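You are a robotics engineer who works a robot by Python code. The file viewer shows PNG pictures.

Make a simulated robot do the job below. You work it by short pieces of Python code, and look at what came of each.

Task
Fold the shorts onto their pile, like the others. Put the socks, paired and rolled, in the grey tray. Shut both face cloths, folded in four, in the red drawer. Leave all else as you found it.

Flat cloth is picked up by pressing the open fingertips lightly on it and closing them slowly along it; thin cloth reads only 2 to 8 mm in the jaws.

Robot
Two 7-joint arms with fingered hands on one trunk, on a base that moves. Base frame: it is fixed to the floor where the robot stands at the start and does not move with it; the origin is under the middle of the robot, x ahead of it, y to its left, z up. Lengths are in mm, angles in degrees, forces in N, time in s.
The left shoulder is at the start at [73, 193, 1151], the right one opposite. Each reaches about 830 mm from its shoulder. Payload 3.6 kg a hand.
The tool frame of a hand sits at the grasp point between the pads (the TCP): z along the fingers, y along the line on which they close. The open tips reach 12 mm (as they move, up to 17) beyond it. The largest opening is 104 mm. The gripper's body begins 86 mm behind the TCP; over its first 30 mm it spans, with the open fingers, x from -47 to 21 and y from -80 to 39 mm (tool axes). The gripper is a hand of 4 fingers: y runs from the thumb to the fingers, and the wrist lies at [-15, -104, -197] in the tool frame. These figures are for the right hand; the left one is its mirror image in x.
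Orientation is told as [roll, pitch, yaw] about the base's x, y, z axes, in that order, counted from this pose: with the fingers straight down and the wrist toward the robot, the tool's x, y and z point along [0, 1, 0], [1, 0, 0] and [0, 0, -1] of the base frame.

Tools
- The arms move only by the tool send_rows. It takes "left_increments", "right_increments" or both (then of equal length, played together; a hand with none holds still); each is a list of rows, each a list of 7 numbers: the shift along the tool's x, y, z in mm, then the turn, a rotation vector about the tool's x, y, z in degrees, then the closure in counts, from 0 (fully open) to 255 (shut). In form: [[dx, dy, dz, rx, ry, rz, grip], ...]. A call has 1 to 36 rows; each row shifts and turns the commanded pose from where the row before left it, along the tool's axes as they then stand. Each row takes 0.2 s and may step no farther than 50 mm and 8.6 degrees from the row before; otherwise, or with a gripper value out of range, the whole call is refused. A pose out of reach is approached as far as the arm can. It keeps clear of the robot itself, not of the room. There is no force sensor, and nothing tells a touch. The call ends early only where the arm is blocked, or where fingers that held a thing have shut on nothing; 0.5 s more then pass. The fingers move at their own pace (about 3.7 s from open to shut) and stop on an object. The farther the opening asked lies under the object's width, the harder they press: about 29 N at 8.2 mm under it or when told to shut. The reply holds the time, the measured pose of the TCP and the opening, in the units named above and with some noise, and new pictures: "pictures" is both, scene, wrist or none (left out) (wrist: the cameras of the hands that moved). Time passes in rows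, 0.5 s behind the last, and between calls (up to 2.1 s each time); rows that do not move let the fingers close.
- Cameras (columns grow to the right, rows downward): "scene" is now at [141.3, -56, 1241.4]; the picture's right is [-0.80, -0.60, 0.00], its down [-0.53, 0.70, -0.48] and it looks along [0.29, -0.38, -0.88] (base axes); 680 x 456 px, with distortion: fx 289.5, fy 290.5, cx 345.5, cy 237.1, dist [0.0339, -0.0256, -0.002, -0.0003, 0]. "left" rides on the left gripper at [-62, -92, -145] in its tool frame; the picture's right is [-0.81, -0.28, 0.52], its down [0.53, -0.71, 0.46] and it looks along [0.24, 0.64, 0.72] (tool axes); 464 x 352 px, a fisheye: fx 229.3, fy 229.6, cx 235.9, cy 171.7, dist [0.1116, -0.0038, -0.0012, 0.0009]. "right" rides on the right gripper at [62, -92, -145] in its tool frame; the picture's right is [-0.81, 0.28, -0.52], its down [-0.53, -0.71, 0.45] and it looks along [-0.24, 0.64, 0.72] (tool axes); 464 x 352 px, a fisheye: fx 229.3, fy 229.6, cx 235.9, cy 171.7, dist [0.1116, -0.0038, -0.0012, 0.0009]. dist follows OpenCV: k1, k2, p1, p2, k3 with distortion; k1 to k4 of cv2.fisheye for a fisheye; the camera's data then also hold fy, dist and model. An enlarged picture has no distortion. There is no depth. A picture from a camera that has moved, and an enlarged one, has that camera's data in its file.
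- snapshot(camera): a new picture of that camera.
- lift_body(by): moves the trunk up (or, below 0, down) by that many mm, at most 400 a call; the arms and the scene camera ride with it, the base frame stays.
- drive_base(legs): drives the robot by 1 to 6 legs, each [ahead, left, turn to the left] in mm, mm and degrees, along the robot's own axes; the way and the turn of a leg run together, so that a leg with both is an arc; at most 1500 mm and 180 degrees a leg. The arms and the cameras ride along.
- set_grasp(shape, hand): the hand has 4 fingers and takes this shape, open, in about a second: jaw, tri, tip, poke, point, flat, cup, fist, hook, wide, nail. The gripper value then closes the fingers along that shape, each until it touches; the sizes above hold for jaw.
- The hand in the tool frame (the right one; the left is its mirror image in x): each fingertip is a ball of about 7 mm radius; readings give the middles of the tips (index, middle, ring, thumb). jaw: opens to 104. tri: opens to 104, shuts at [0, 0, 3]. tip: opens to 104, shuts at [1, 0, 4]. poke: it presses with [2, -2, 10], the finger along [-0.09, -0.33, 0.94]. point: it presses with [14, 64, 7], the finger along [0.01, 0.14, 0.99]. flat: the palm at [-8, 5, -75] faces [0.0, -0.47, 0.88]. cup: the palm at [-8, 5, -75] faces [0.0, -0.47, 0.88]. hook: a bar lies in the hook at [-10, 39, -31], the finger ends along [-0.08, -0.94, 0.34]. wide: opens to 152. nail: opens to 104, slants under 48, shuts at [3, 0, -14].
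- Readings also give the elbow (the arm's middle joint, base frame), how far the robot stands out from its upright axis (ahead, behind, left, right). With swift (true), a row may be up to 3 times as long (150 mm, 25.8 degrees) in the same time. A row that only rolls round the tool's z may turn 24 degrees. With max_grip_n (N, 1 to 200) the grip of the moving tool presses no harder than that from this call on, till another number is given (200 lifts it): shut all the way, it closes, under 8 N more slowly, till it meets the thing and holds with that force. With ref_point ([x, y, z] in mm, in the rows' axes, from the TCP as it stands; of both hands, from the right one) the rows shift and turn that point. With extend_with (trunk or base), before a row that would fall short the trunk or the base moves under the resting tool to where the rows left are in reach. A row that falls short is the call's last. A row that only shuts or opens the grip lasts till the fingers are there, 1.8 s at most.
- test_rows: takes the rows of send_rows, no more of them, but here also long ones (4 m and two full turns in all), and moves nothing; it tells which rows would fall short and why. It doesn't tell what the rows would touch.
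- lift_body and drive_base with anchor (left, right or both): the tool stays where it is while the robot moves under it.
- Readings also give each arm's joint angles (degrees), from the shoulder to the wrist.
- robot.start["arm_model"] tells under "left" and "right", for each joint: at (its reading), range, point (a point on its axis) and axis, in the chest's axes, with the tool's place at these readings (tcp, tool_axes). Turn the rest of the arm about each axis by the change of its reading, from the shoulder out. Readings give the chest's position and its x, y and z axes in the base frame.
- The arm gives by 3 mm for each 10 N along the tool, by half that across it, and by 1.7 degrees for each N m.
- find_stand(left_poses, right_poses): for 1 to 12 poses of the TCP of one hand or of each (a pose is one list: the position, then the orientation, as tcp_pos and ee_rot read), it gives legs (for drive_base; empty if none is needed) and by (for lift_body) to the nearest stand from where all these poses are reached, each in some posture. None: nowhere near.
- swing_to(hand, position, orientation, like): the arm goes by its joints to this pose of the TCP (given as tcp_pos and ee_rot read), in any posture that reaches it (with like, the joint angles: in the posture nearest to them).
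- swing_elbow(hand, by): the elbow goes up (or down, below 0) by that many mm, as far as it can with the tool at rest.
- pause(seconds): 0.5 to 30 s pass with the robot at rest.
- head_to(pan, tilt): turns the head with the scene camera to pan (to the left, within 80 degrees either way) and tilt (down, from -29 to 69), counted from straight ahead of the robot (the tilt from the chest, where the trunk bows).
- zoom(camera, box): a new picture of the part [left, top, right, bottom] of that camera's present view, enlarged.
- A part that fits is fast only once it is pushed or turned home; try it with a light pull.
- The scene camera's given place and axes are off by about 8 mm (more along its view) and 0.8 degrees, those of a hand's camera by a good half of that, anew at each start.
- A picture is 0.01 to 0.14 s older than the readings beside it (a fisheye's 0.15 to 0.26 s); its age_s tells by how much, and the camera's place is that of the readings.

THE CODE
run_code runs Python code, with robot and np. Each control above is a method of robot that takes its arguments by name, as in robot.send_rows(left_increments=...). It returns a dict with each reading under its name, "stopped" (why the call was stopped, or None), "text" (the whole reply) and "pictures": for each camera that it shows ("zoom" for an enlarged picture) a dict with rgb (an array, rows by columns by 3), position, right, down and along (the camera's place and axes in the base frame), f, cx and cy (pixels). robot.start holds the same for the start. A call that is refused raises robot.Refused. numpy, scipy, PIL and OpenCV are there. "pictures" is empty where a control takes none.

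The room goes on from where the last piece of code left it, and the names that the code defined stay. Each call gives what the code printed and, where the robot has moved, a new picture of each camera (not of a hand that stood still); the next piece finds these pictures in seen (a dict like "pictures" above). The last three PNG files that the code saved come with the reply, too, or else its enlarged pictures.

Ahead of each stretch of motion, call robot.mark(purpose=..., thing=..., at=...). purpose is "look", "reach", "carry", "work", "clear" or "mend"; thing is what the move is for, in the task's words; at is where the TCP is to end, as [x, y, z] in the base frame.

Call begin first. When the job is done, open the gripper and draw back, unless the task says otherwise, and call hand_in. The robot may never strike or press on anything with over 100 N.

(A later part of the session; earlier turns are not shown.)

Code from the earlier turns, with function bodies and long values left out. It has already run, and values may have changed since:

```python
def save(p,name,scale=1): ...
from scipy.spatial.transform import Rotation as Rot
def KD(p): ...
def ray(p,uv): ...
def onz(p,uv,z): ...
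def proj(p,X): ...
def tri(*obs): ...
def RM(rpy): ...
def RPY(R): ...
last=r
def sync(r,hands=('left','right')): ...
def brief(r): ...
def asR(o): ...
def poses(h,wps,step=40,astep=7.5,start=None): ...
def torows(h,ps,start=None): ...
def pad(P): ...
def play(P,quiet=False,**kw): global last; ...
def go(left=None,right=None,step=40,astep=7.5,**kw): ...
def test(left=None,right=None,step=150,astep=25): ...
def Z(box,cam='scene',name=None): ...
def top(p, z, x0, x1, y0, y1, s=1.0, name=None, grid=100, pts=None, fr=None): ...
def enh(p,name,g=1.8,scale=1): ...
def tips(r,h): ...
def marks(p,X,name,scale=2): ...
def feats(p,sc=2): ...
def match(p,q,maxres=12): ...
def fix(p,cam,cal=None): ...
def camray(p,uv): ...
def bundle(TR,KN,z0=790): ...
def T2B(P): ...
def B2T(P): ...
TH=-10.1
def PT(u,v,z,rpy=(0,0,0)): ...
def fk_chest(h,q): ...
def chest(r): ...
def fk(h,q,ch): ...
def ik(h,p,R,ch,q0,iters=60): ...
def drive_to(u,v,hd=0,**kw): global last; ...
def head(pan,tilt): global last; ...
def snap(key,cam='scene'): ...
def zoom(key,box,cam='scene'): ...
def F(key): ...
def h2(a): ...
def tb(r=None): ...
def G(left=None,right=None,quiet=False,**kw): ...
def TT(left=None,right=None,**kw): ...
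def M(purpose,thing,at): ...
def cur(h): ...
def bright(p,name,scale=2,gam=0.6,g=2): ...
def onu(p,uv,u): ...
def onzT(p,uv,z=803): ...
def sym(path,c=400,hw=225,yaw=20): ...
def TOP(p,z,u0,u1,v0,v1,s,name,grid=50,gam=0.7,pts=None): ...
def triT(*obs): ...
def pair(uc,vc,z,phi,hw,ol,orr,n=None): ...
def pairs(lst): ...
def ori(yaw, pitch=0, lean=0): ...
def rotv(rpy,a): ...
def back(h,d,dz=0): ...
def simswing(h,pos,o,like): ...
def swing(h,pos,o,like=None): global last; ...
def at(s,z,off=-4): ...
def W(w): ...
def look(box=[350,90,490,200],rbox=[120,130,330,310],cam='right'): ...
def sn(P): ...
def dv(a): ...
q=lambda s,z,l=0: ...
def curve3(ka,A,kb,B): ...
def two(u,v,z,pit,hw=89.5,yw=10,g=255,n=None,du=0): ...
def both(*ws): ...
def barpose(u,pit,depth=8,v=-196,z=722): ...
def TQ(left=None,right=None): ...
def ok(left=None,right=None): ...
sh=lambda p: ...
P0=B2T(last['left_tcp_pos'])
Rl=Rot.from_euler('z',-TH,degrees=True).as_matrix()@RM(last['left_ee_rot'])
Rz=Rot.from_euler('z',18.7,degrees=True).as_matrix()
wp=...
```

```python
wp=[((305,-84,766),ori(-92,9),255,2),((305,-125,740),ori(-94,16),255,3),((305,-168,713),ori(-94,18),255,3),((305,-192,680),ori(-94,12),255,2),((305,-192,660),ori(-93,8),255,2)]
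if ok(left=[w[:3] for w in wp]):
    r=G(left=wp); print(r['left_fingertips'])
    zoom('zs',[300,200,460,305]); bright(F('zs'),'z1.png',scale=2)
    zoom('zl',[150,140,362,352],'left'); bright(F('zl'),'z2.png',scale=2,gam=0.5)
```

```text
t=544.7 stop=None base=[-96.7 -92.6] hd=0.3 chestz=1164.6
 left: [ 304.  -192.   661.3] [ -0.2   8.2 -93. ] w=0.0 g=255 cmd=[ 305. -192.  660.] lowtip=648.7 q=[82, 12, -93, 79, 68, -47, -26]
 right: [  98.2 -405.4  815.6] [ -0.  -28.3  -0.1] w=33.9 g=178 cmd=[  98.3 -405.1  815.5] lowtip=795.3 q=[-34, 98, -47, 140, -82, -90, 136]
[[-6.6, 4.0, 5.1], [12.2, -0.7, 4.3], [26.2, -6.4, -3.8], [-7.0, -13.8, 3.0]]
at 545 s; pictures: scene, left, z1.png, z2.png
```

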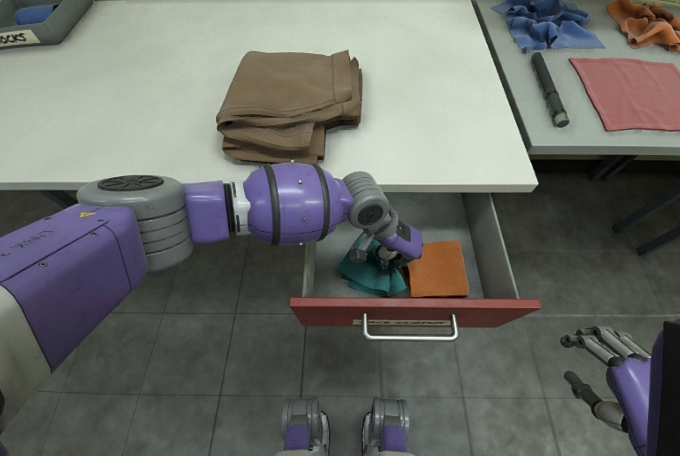

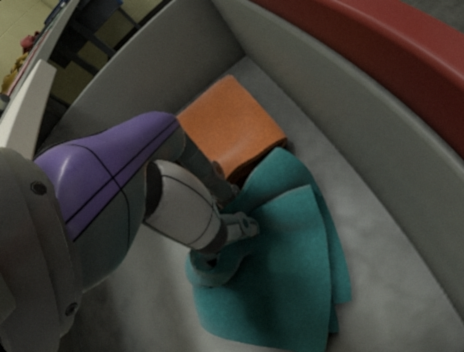

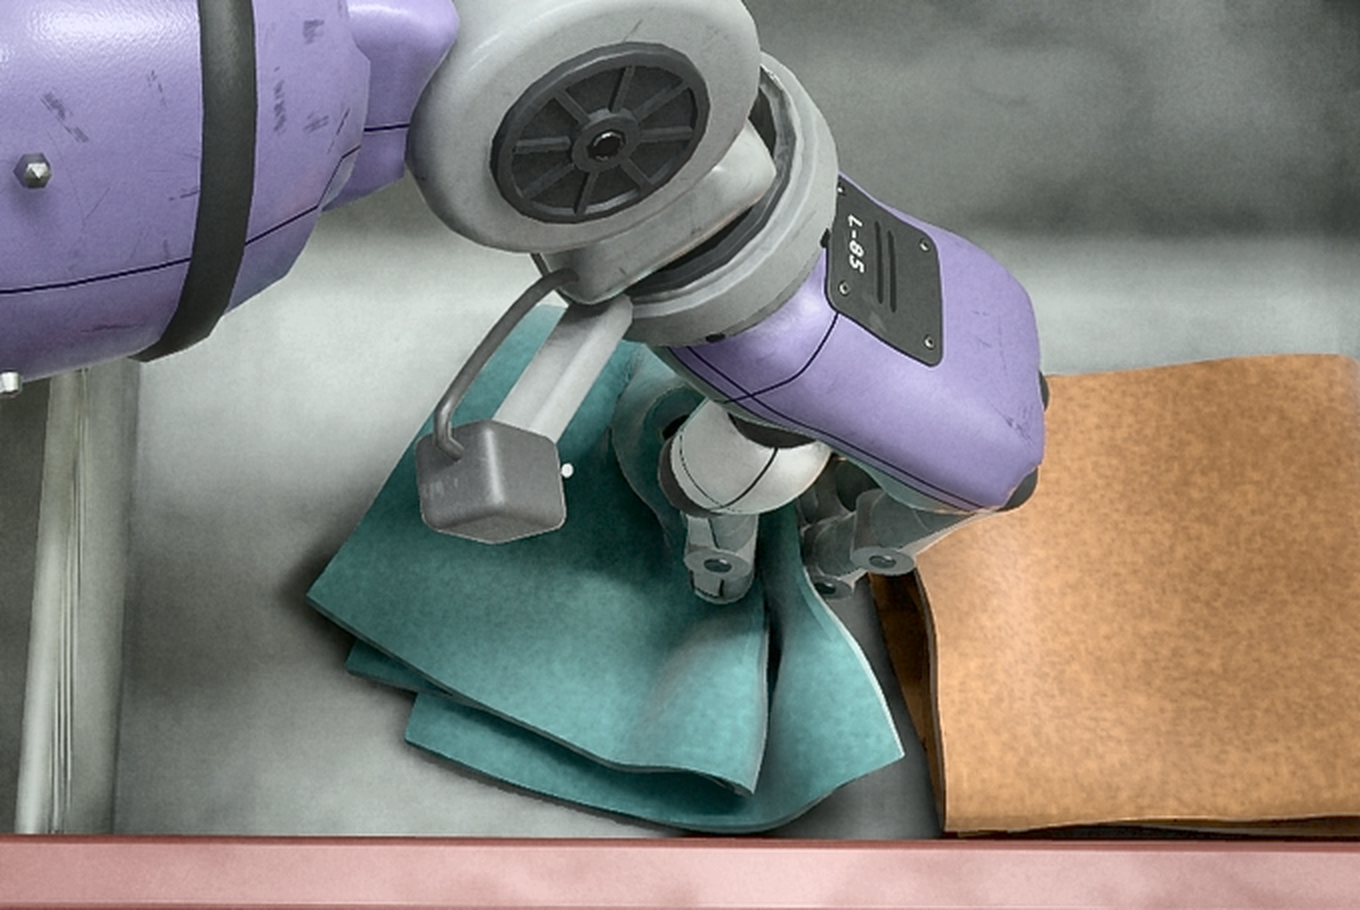

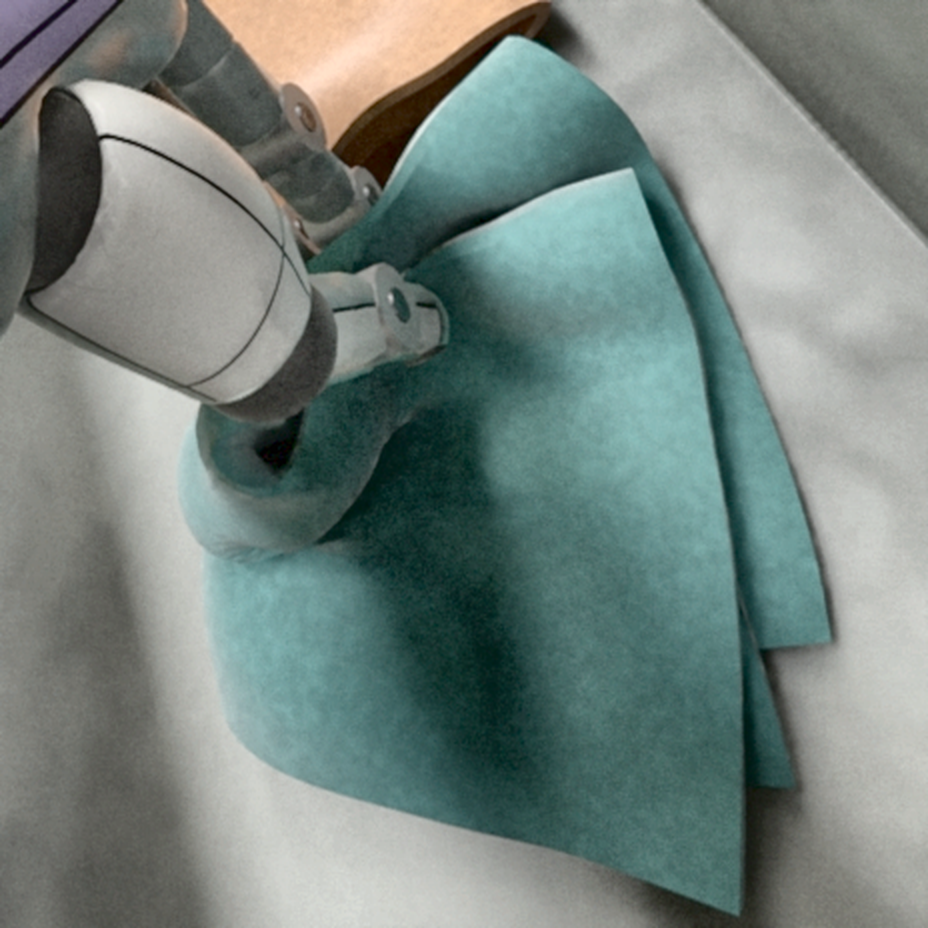

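```python
M('clear','teal face cloth',(305,-130,850))
r=G(left=[((305,-192,664),ori(-93,6),185,3),((305,-193,672),ori(-93,4),178,3),((306,-202,715),ori(-92,0),178,3),((305,-130,850),ori(-82,-6),178,5)])
zoom('zs',[320,215,480,305]); bright(F('zs'),'z1.png',scale=2)
zoom('zl',[190,130,390,330],'left'); bright(F('zl'),'z2.png',scale=2,gam=0.5)
TOP(F('zs'),640,220,410,-300,-30,4,'z3.png',grid=20)
```

```text
t=548.0 stop=None base=[-96.7 -92.5] hd=0.3 chestz=1164.0
 left: [ 304.6 -129.9  851.8] [  0.1  -6.2 -82.3] w=32.2 g=178 cmd=[ 305. -130.  850.] lowtip=838.7 q=[92, 38, -81, 117, 72, -49, -8]
 right: [  98.1 -405.3  815.6] [  0.  -28.3  -0.2] w=33.9 g=178 cmd=[  98.3 -405.1  815.5] lowtip=795.3 q=[-34, 98, -47, 140, -82, -91, 136]
at 548 s; pictures: scene, left, z1.png, z2.png, z3.png
```

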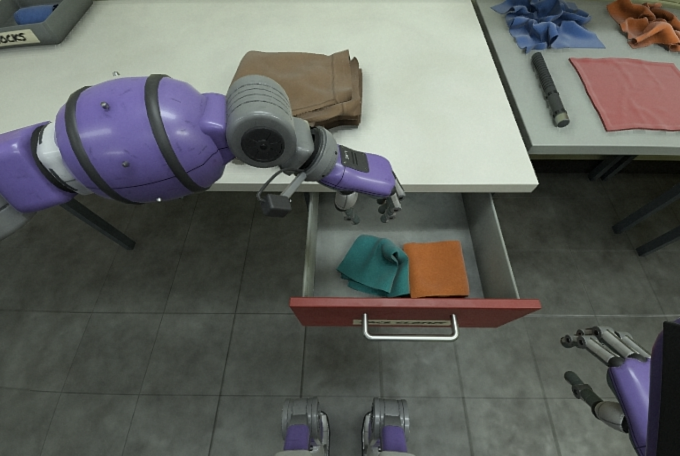

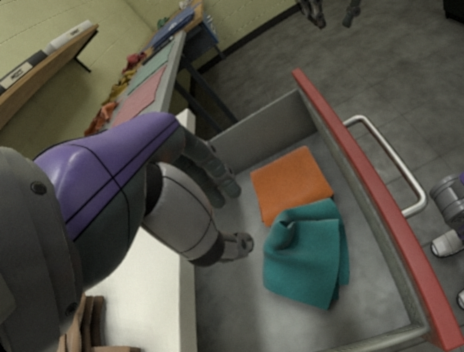

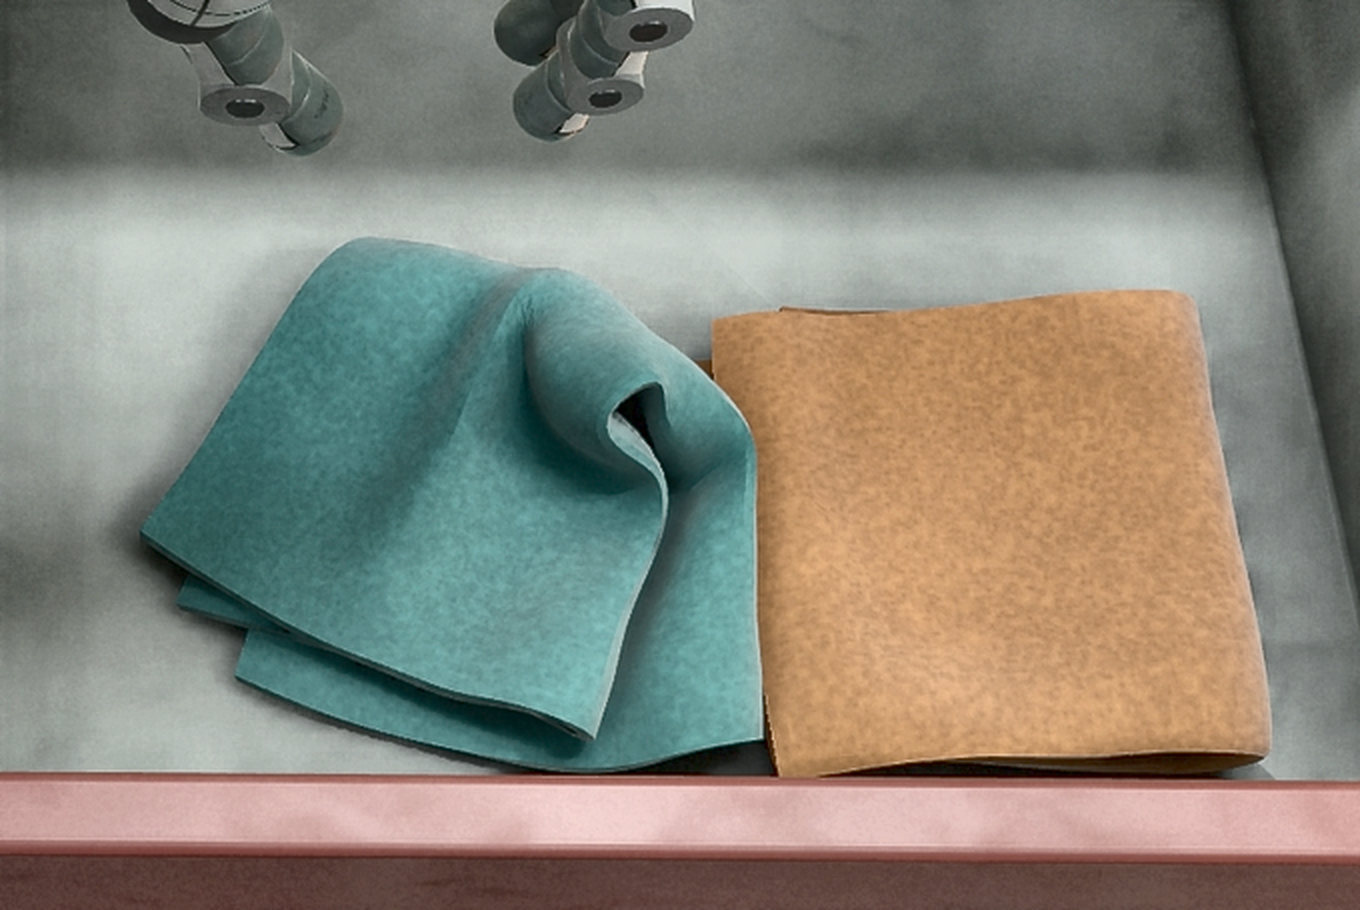

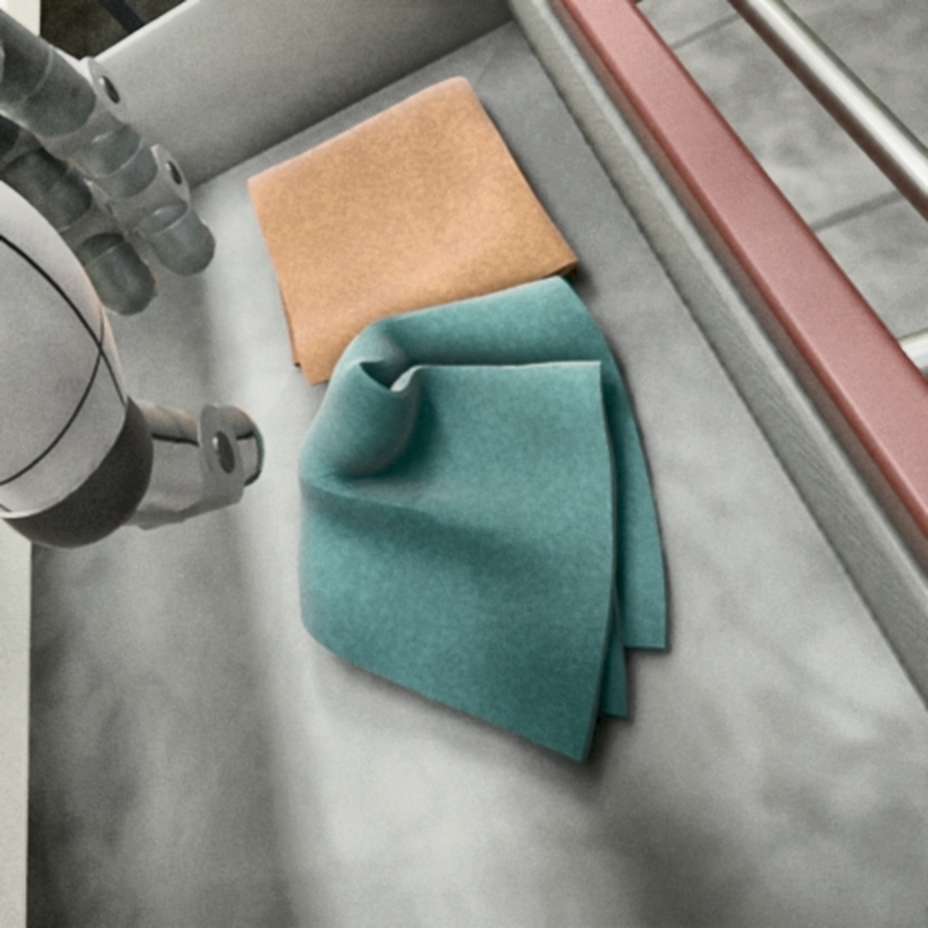

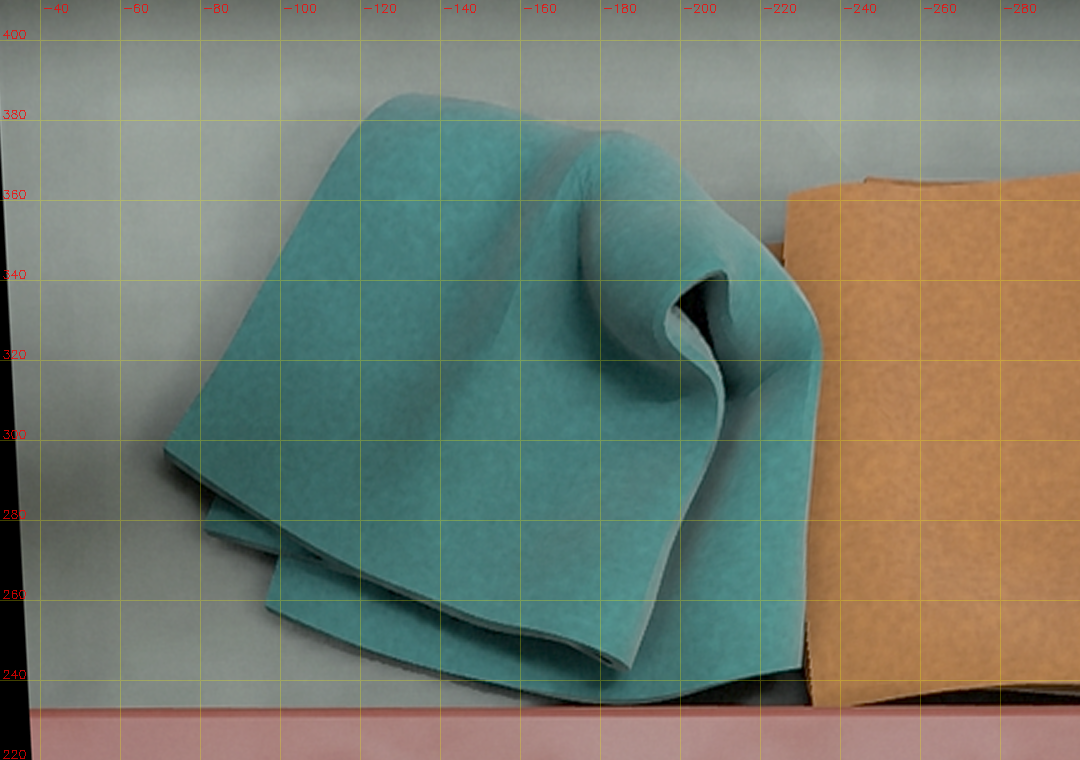

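```python
for nm,a,b in [('top loop end',(595,737),(600,362)),('lower loop end',(760,738),(562,278)),('curl top',(657,385),(360,362)),('curl2',(608,420),(400,395)),('top loop mid',(665,490),(420,368)),('lower loop corner',(755,440),(385,320)),('kink',(528,300),(318,483)),('nose end',(350,240),(305,625)),('L1',(143,535),(585,762)),('L2',(180,605),(628,717)),('L3',(237,678),(667,647))]:
    print(nm,end=' '); triT(('zs',h2(a)),('zl',h2(b)))
zoom('zs2',[355,230,425,300]); bright(F('zs2'),'z1.png',scale=2,gam=0.5)
zoom('zl2',[250,185,360,295],'left'); bright(F('zl2'),'z2.png',scale=2,gam=0.5)
```

```text
top loop end [ 241.7 -187.1  646.3] [0.6, 0.6]
lower loop end [ 241.2 -227.9  645.3] [0.5, 0.5]
curl top [ 320.4 -202.   688.6] [1.4, 1.4]
curl2 [ 314.  -190.2  676.5] [0.7, 0.7]
top loop mid [ 306.7 -208.7  653.1] [1.4, 1.4]
lower loop corner [ 313.  -229.1  667.3] [0.5, 0.5]
kink [ 360.6 -175.1  657.6] [2.2, 2.2]
nose end [ 382.9 -127.8  648.7] [1.8, 1.8]
L1 [305.1 -71.  618.6] [0.0, 0.0]
L2 [287.2 -81.2 612.7] [0.1, 0.1]
L3 [265.1 -97.  618.1] [0.1, 0.1]
at 548 s; pictures: z1.png, z2.png
```

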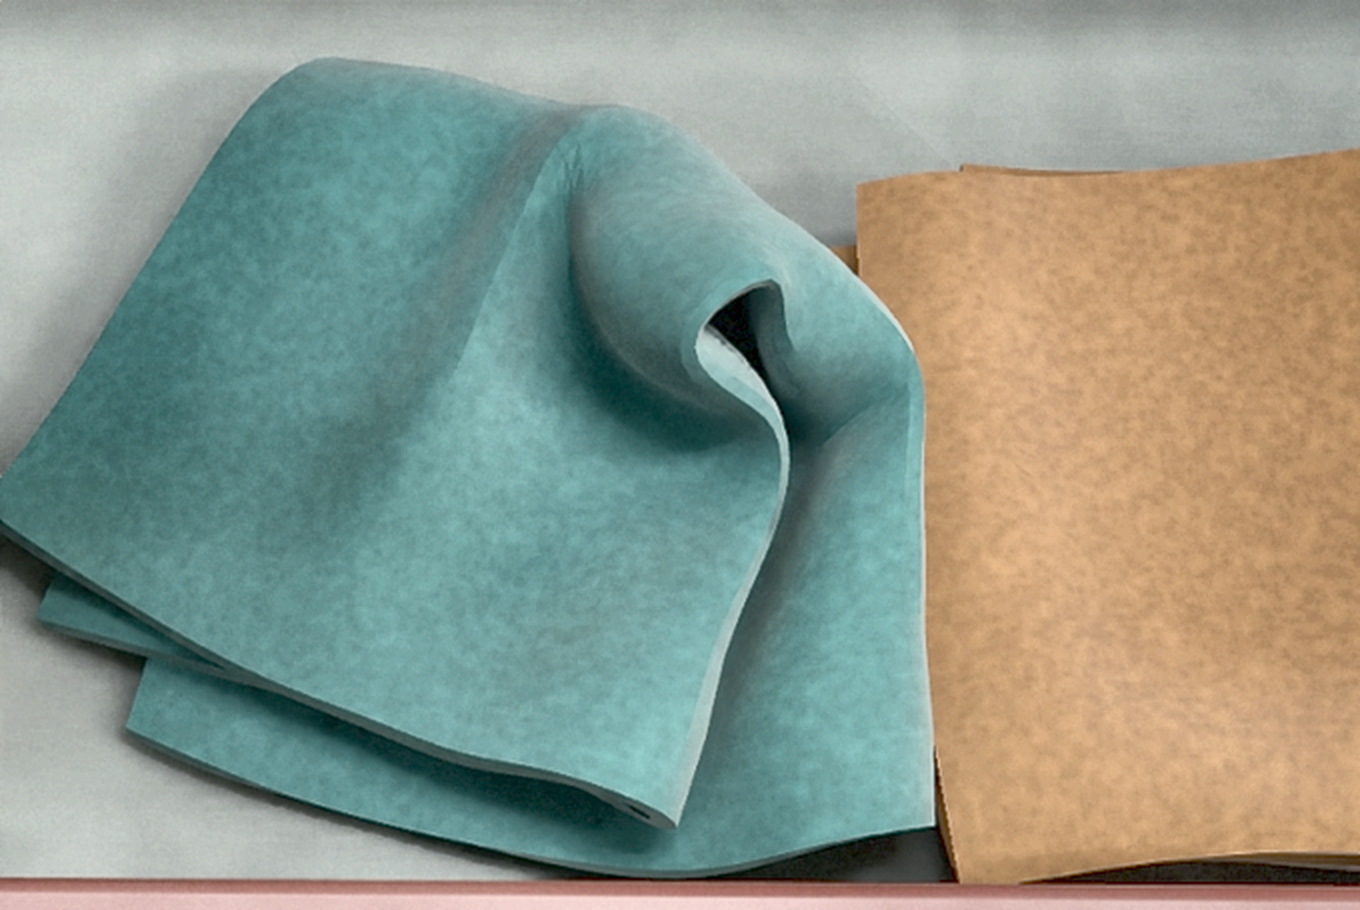

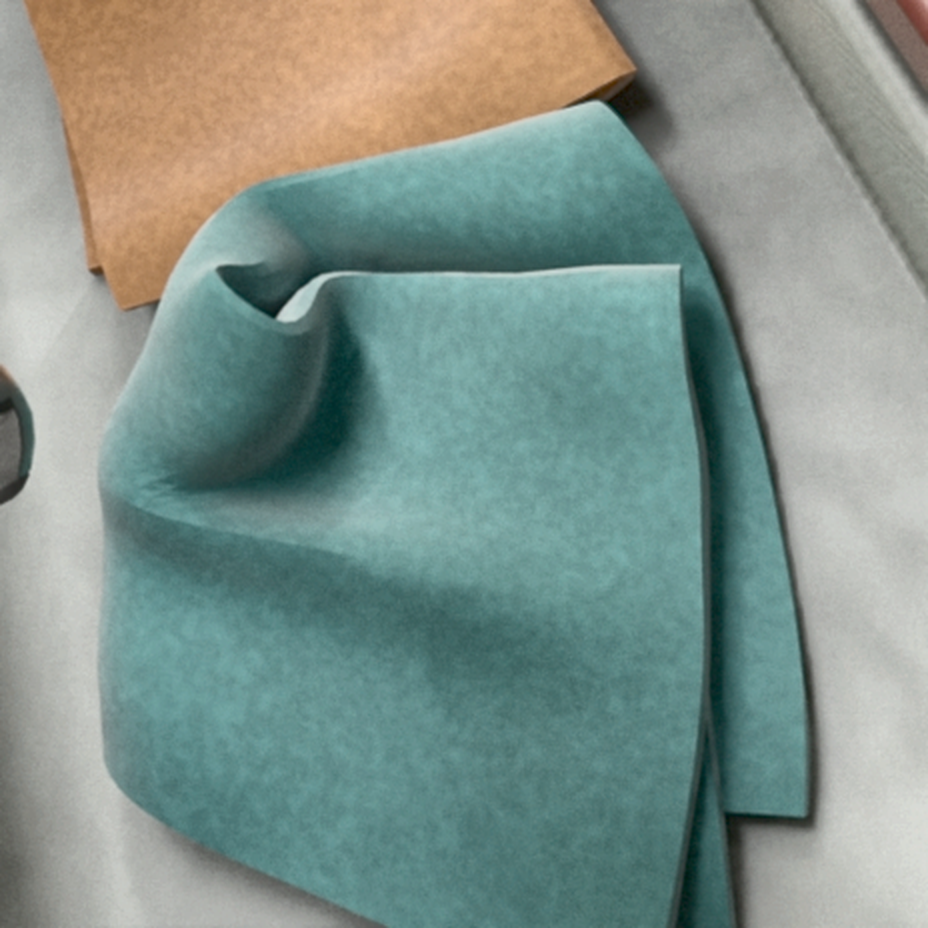

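```python
wp=[((286,-166,720),ori(-70,-3),255,5),((286,-168,668),ori(-68,-3),255,3),((312,-198,668),ori(-66,-6),255,3),((336,-226,668),ori(-64,-10),255,3),((338,-228,690),ori(-66,-10),255,2),((310,-170,790),ori(-85,-6),200,4)]
if ok(left=[w[:3] for w in wp]):
    M('mend','teal face cloth',(336,-226,668))
    r=G(left=wp)
    zoom('zs',[320,215,480,305]); bright(F('zs'),'z1.png',scale=2)
    zoom('zl',[190,150,392,352],'left'); bright(F('zl'),'z2.png',scale=2,gam=0.5)
    TOP(F('zs'),640,220,410,-300,-30,4,'z3.png',grid=20)
else: print('no')
```

```text
t=552.4 stop=None base=[-96.7 -92.5] hd=0.3 chestz=1164.0
 left: [ 308.3 -169.7  791.3] [  0.1  -6.3 -85.2] w=21.5 g=200 cmd=[ 310. -170.  790.] lowtip=778.7 q=[91, 30, -90, 106, 70, -41, -11]
 right: [  98.1 -405.3  815.6] [ -0.  -28.3  -0.1] w=33.9 g=178 cmd=[  98.3 -405.1  815.5] lowtip=795.3 q=[-34, 98, -47, 140, -82, -90, 136]
at 552 s; pictures: scene, left, z1.png, z2.png, z3.png
```

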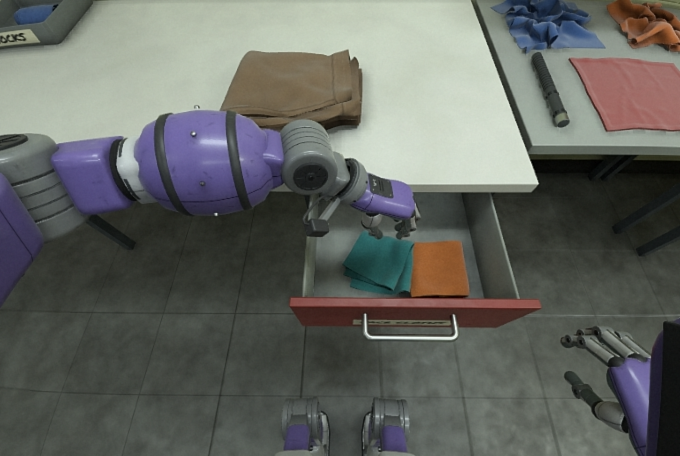

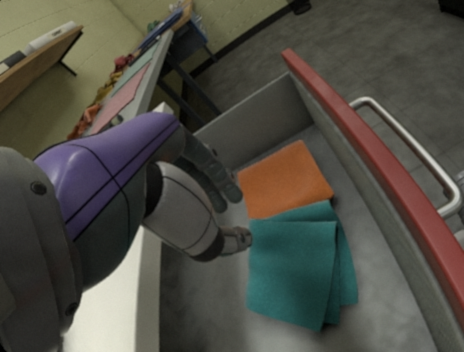

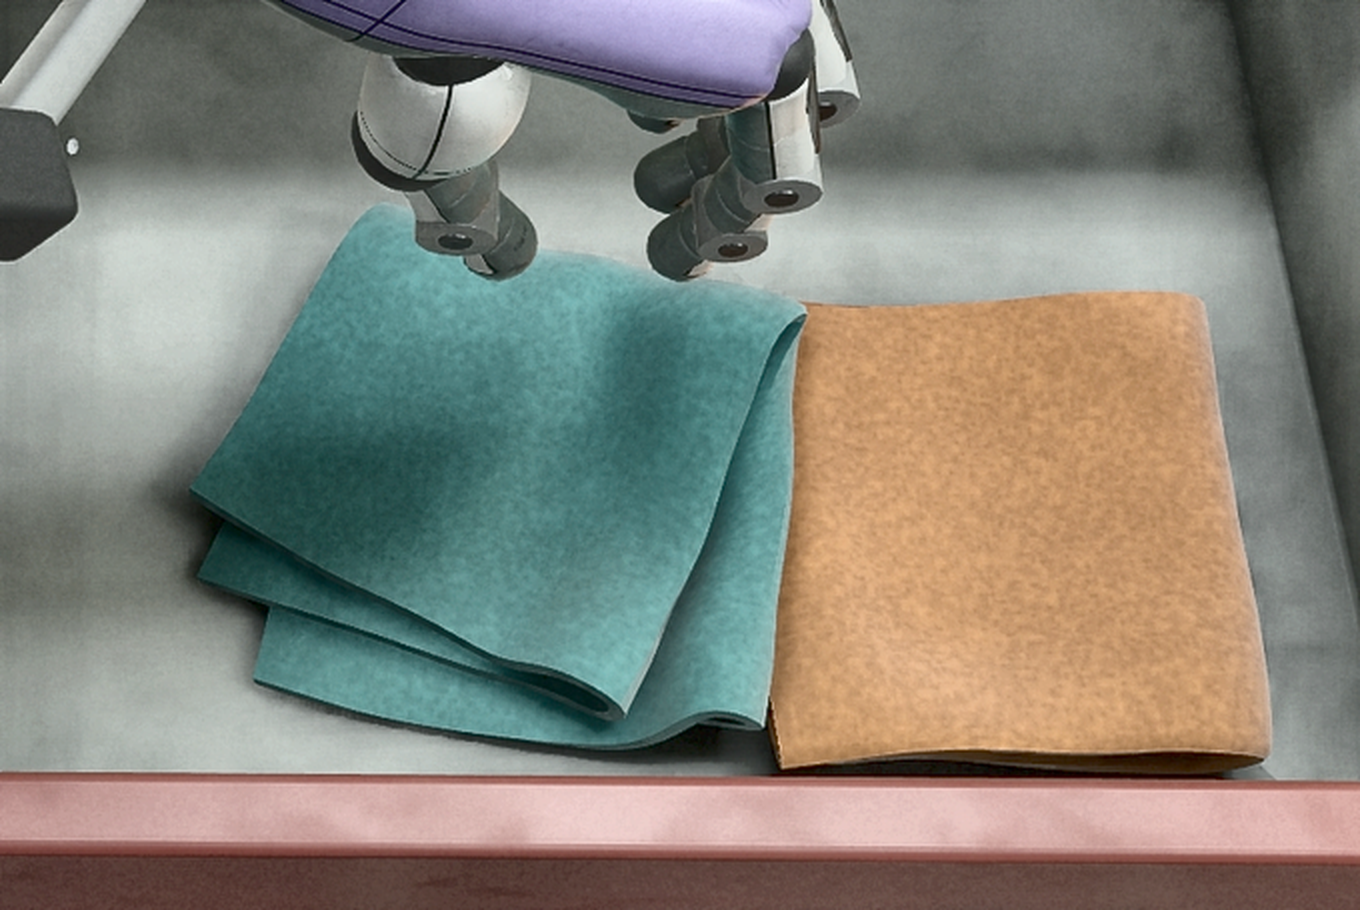

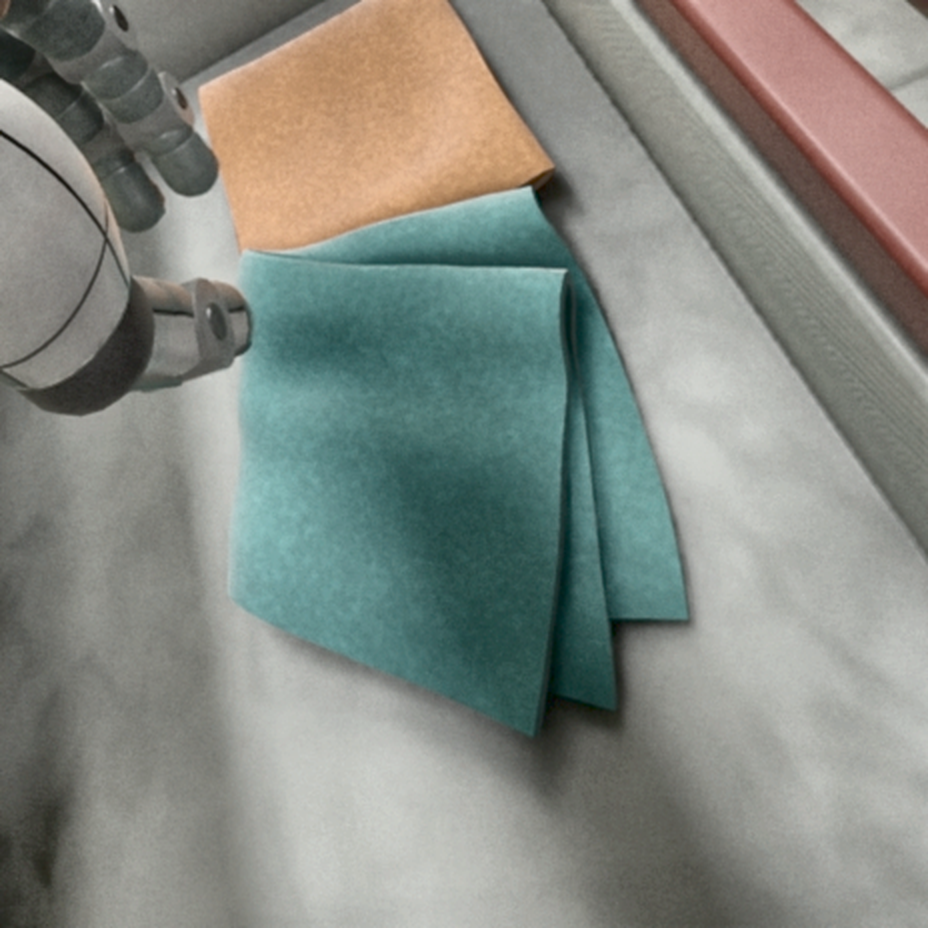

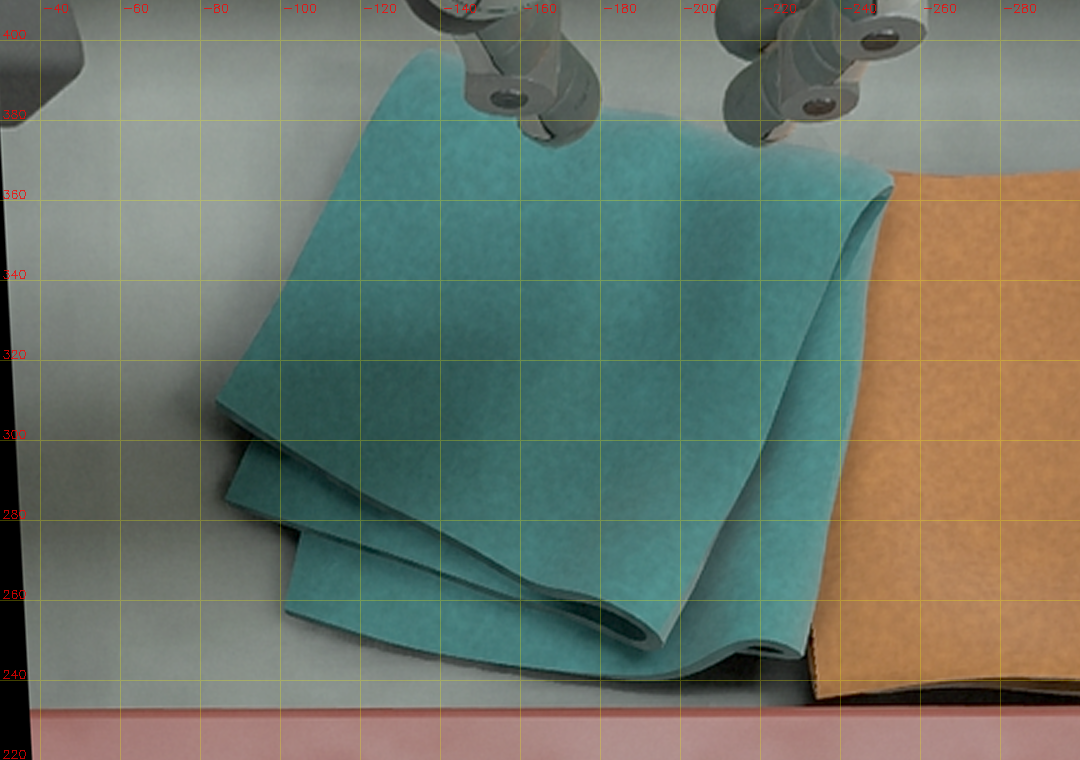

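```python
wp=[((307,-118,700),ori(-105,6),200,4),((307,-118,660),ori(-106,8),200,2),((307,-118,649),ori(-106,8),200,2)]
if ok(left=[w[:3] for w in wp]+[((273,-141,649),ori(-100,8),200)]):
    M('mend','teal face cloth',(273,-141,649))
    r=G(left=wp)
    print(r['left_fingertips'])
    zoom('zs',[320,215,440,305]); bright(F('zs'),'z1.png',scale=2)
    zoom('zl',[150,120,362,332],'left'); bright(F('zl'),'z2.png',scale=2,gam=0.5)
else: print('no')
```

```text
t=554.4 stop=None base=[-96.7 -92.6] hd=0.3 chestz=1163.9
 left: [ 305.4 -117.9  650.8] [  -0.3    7.9 -106.2] w=21.8 g=200 cmd=[ 307. -118.  649.] lowtip=637.2 q=[86, 21, -98, 81, 85, -46, -51]
 right: [  98.1 -405.3  815.6] [ -0.1 -28.3  -0.1] w=33.9 g=178 cmd=[  98.3 -405.1  815.5] lowtip=795.3 q=[-34, 98, -47, 140, -82, -91, 136]
[[-6.5, 18.2, 4.2], [11.3, 18.5, 4.0], [28.7, 18.3, -0.6], [0.5, -19.4, 3.5]]
at 554 s; pictures: scene, left, z1.png, z2.png
```

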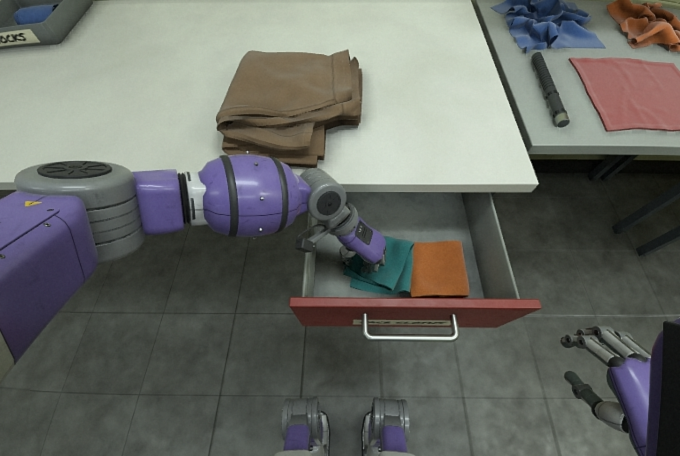

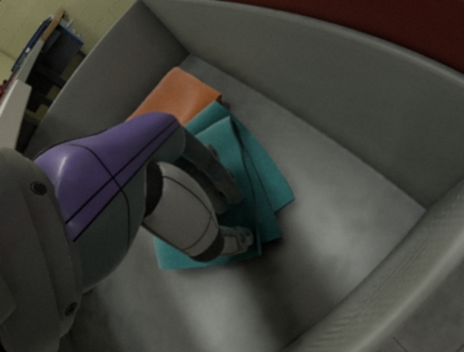

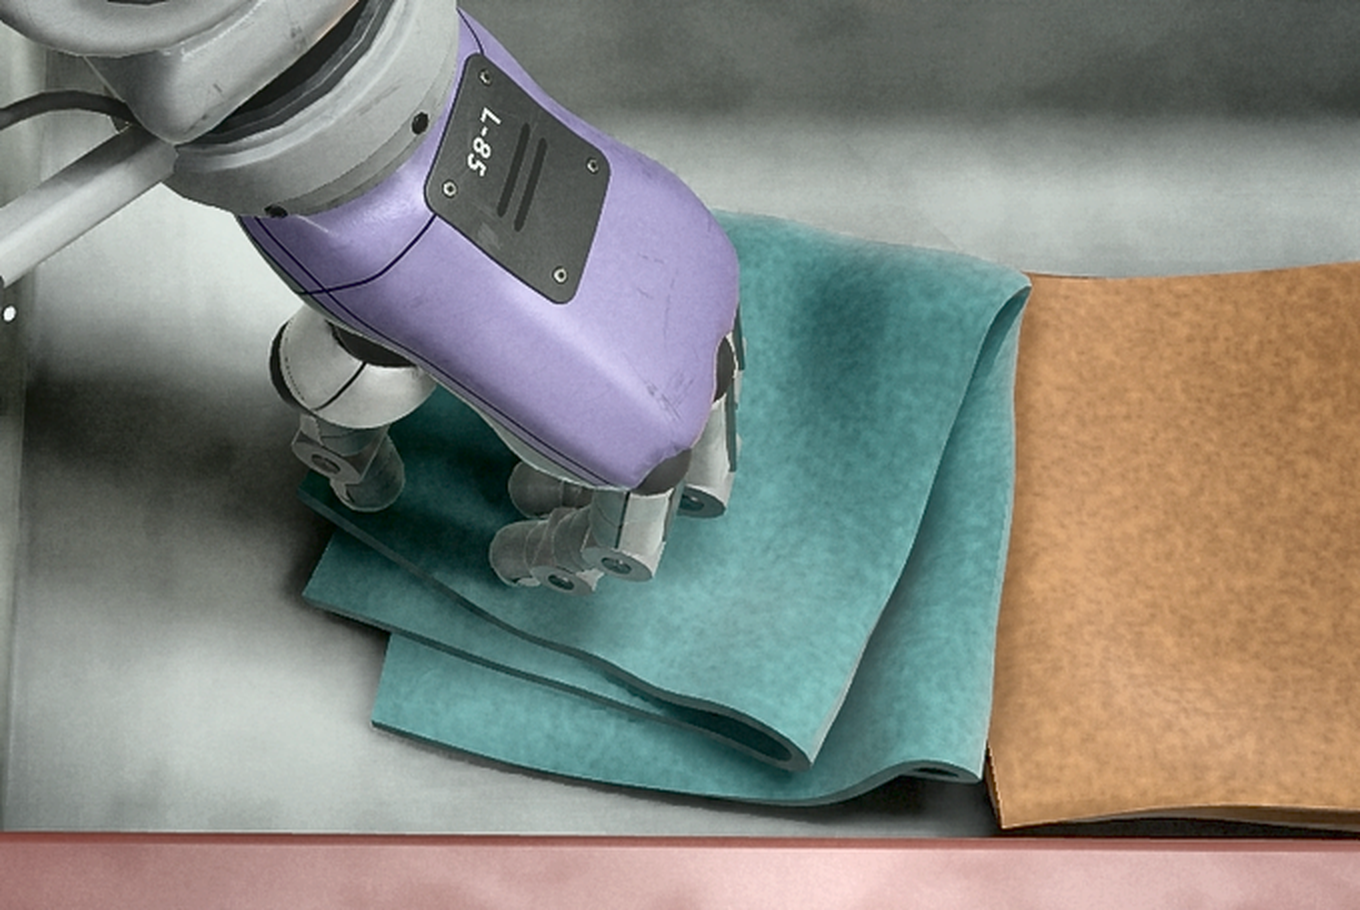

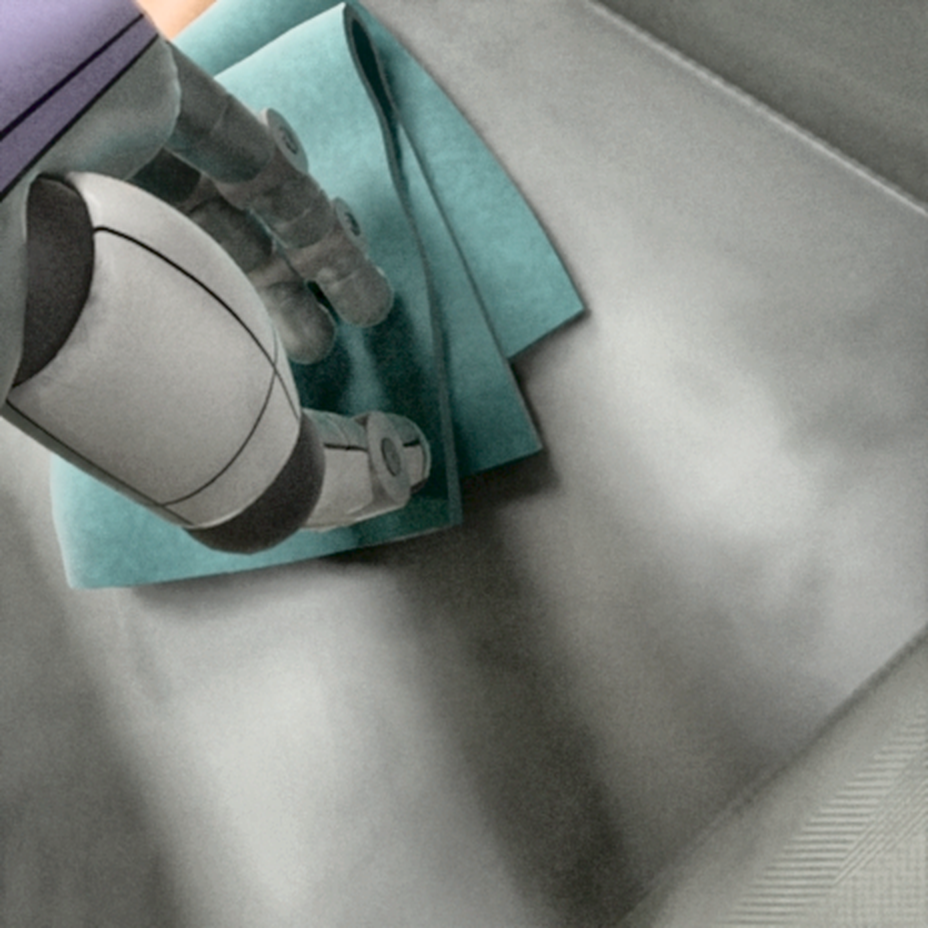

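```python
r=G(left=[((276,-138,649),ori(-97,8),200,5)])
zoom('zs',[320,215,440,305]); bright(F('zs'),'z1.png',scale=2)
zoom('zl',[150,120,362,332],'left'); bright(F('zl'),'z2.png',scale=2,gam=0.5)
```

```text
t=556.5 stop=None base=[-96.7 -92.5] hd=0.3 chestz=1163.5
 left: [ 274.8 -137.9  650.4] [ -0.2   7.9 -97.3] w=21.8 g=200 cmd=[ 276. -138.  649.] lowtip=636.8 q=[85, 21, -101, 89, 71, -42, -28]
 right: [  98.1 -405.3  815.6] [ -0.1 -28.3  -0.1] w=33.9 g=178 cmd=[  98.3 -405.1  815.5] lowtip=795.3 q=[-34, 99, -47, 140, -82, -91, 136]
at 557 s; pictures: scene, left, z1.png, z2.png
```

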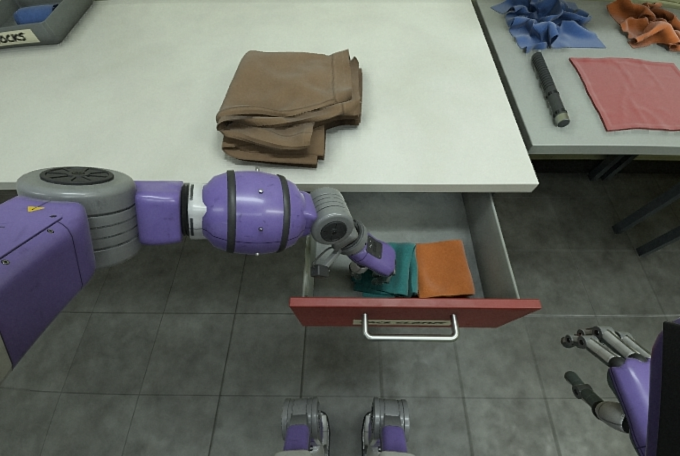

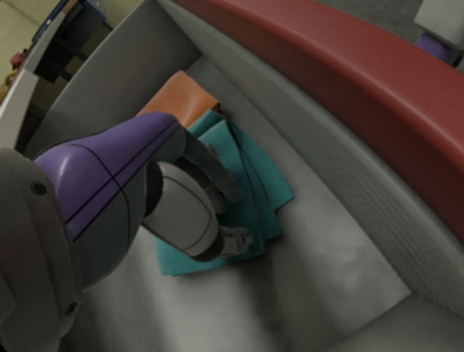

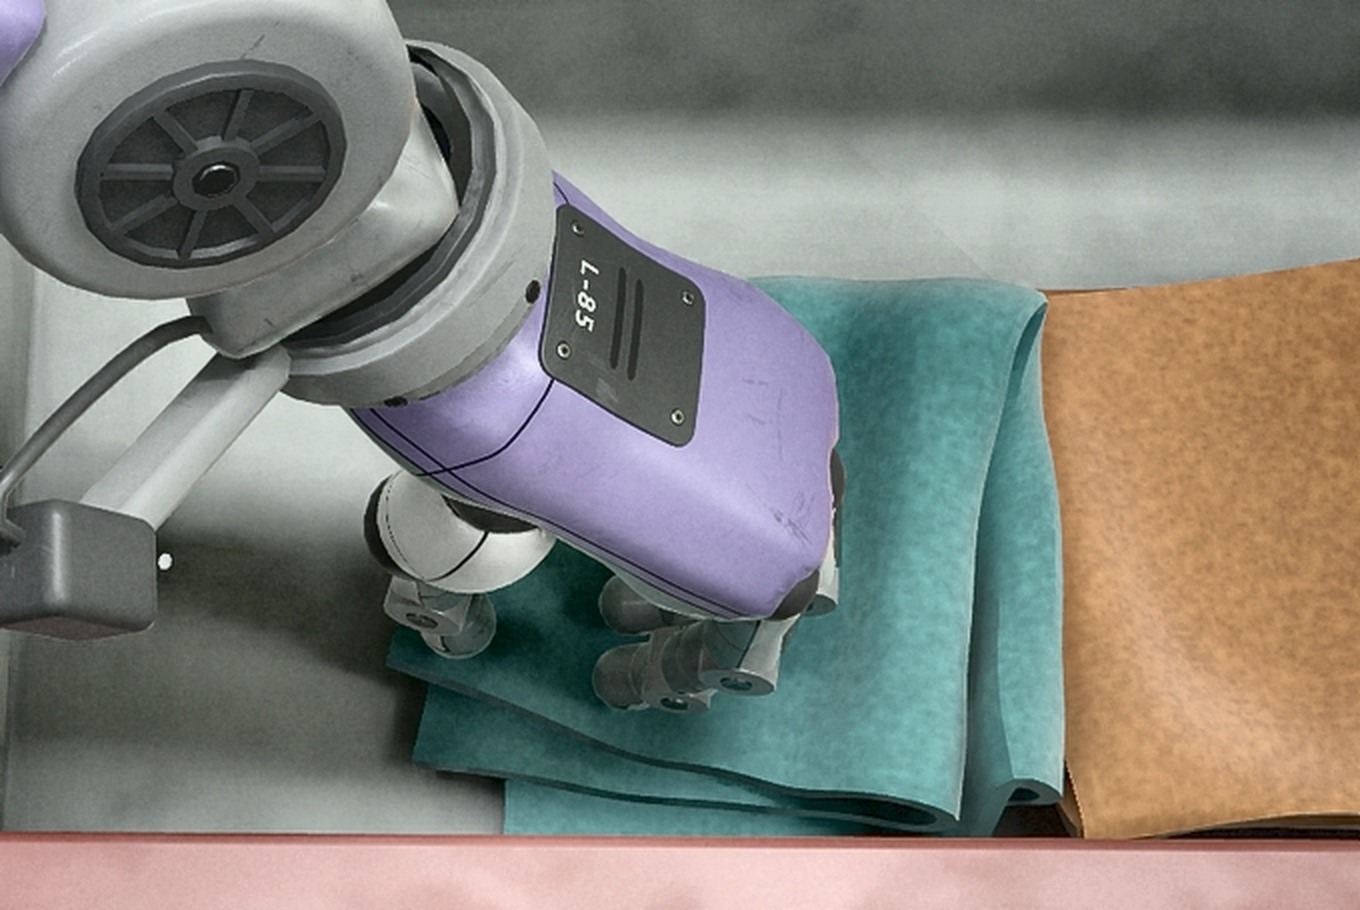

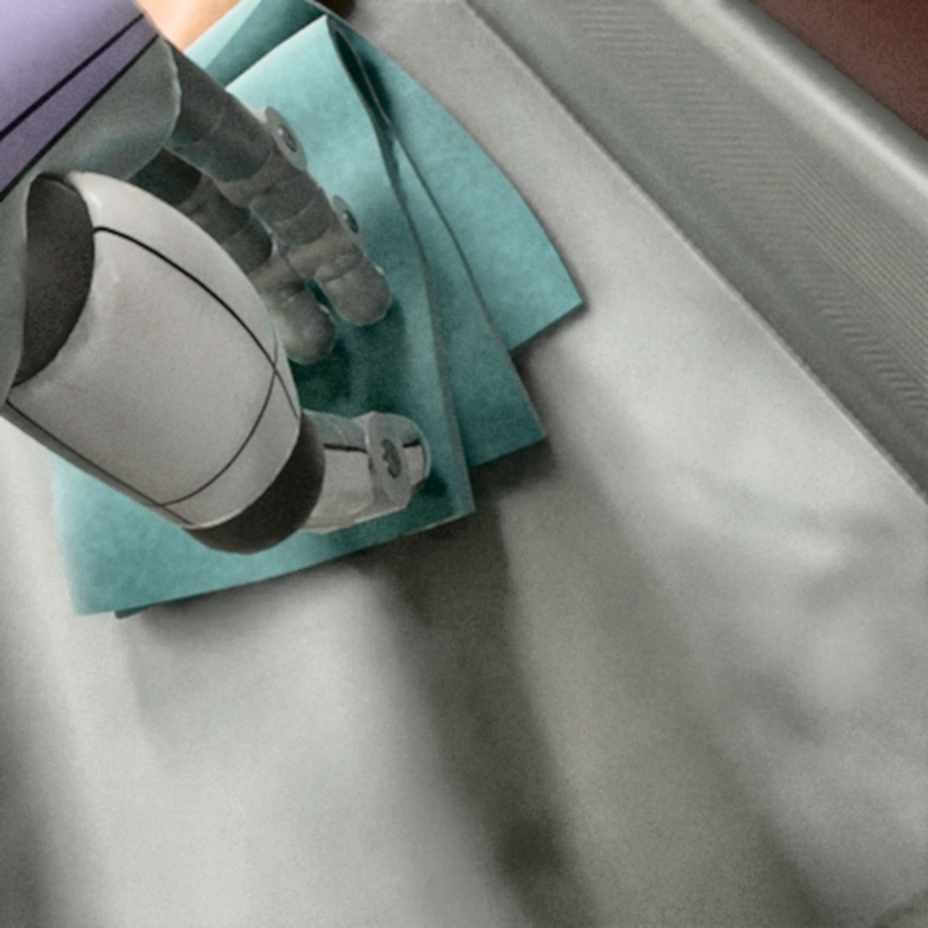

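```python
wp=[((308,-112,649),ori(-97,8),200,5),((308,-112,668),ori(-97,8),200,2),((295,-160,735),ori(-97,4),175,3)]
if ok(left=[w[:3] for w in wp]):
    M('mend','teal face cloth',(308,-112,649))
    r=G(left=wp)
    zoom('zs',[320,205,480,305]); bright(F('zs'),'z1.png',scale=2)
    zoom('zl',[170,130,392,352],'left'); bright(F('zl'),'z2.png',scale=2,gam=0.5)
    TOP(F('zs'),640,220,410,-300,-30,4,'z3.png',grid=20)
```

```text
t=558.9 stop=None base=[-96.7 -92.6] hd=0.3 chestz=1164.2
 left: [ 293.4 -159.6  736.5] [ -0.2   4.1 -97.2] w=31.6 g=175 cmd=[ 295. -160.  735.] lowtip=723.4 q=[92, 23, -96, 97, 77, -47, -26]
 right: [  98.1 -405.4  815.6] [  0.  -28.3  -0.2] w=33.9 g=178 cmd=[  98.3 -405.1  815.5] lowtip=795.3 q=[-34, 98, -47, 140, -82, -90, 136]
at 559 s; pictures: scene, left, z1.png, z2.png, z3.png
```

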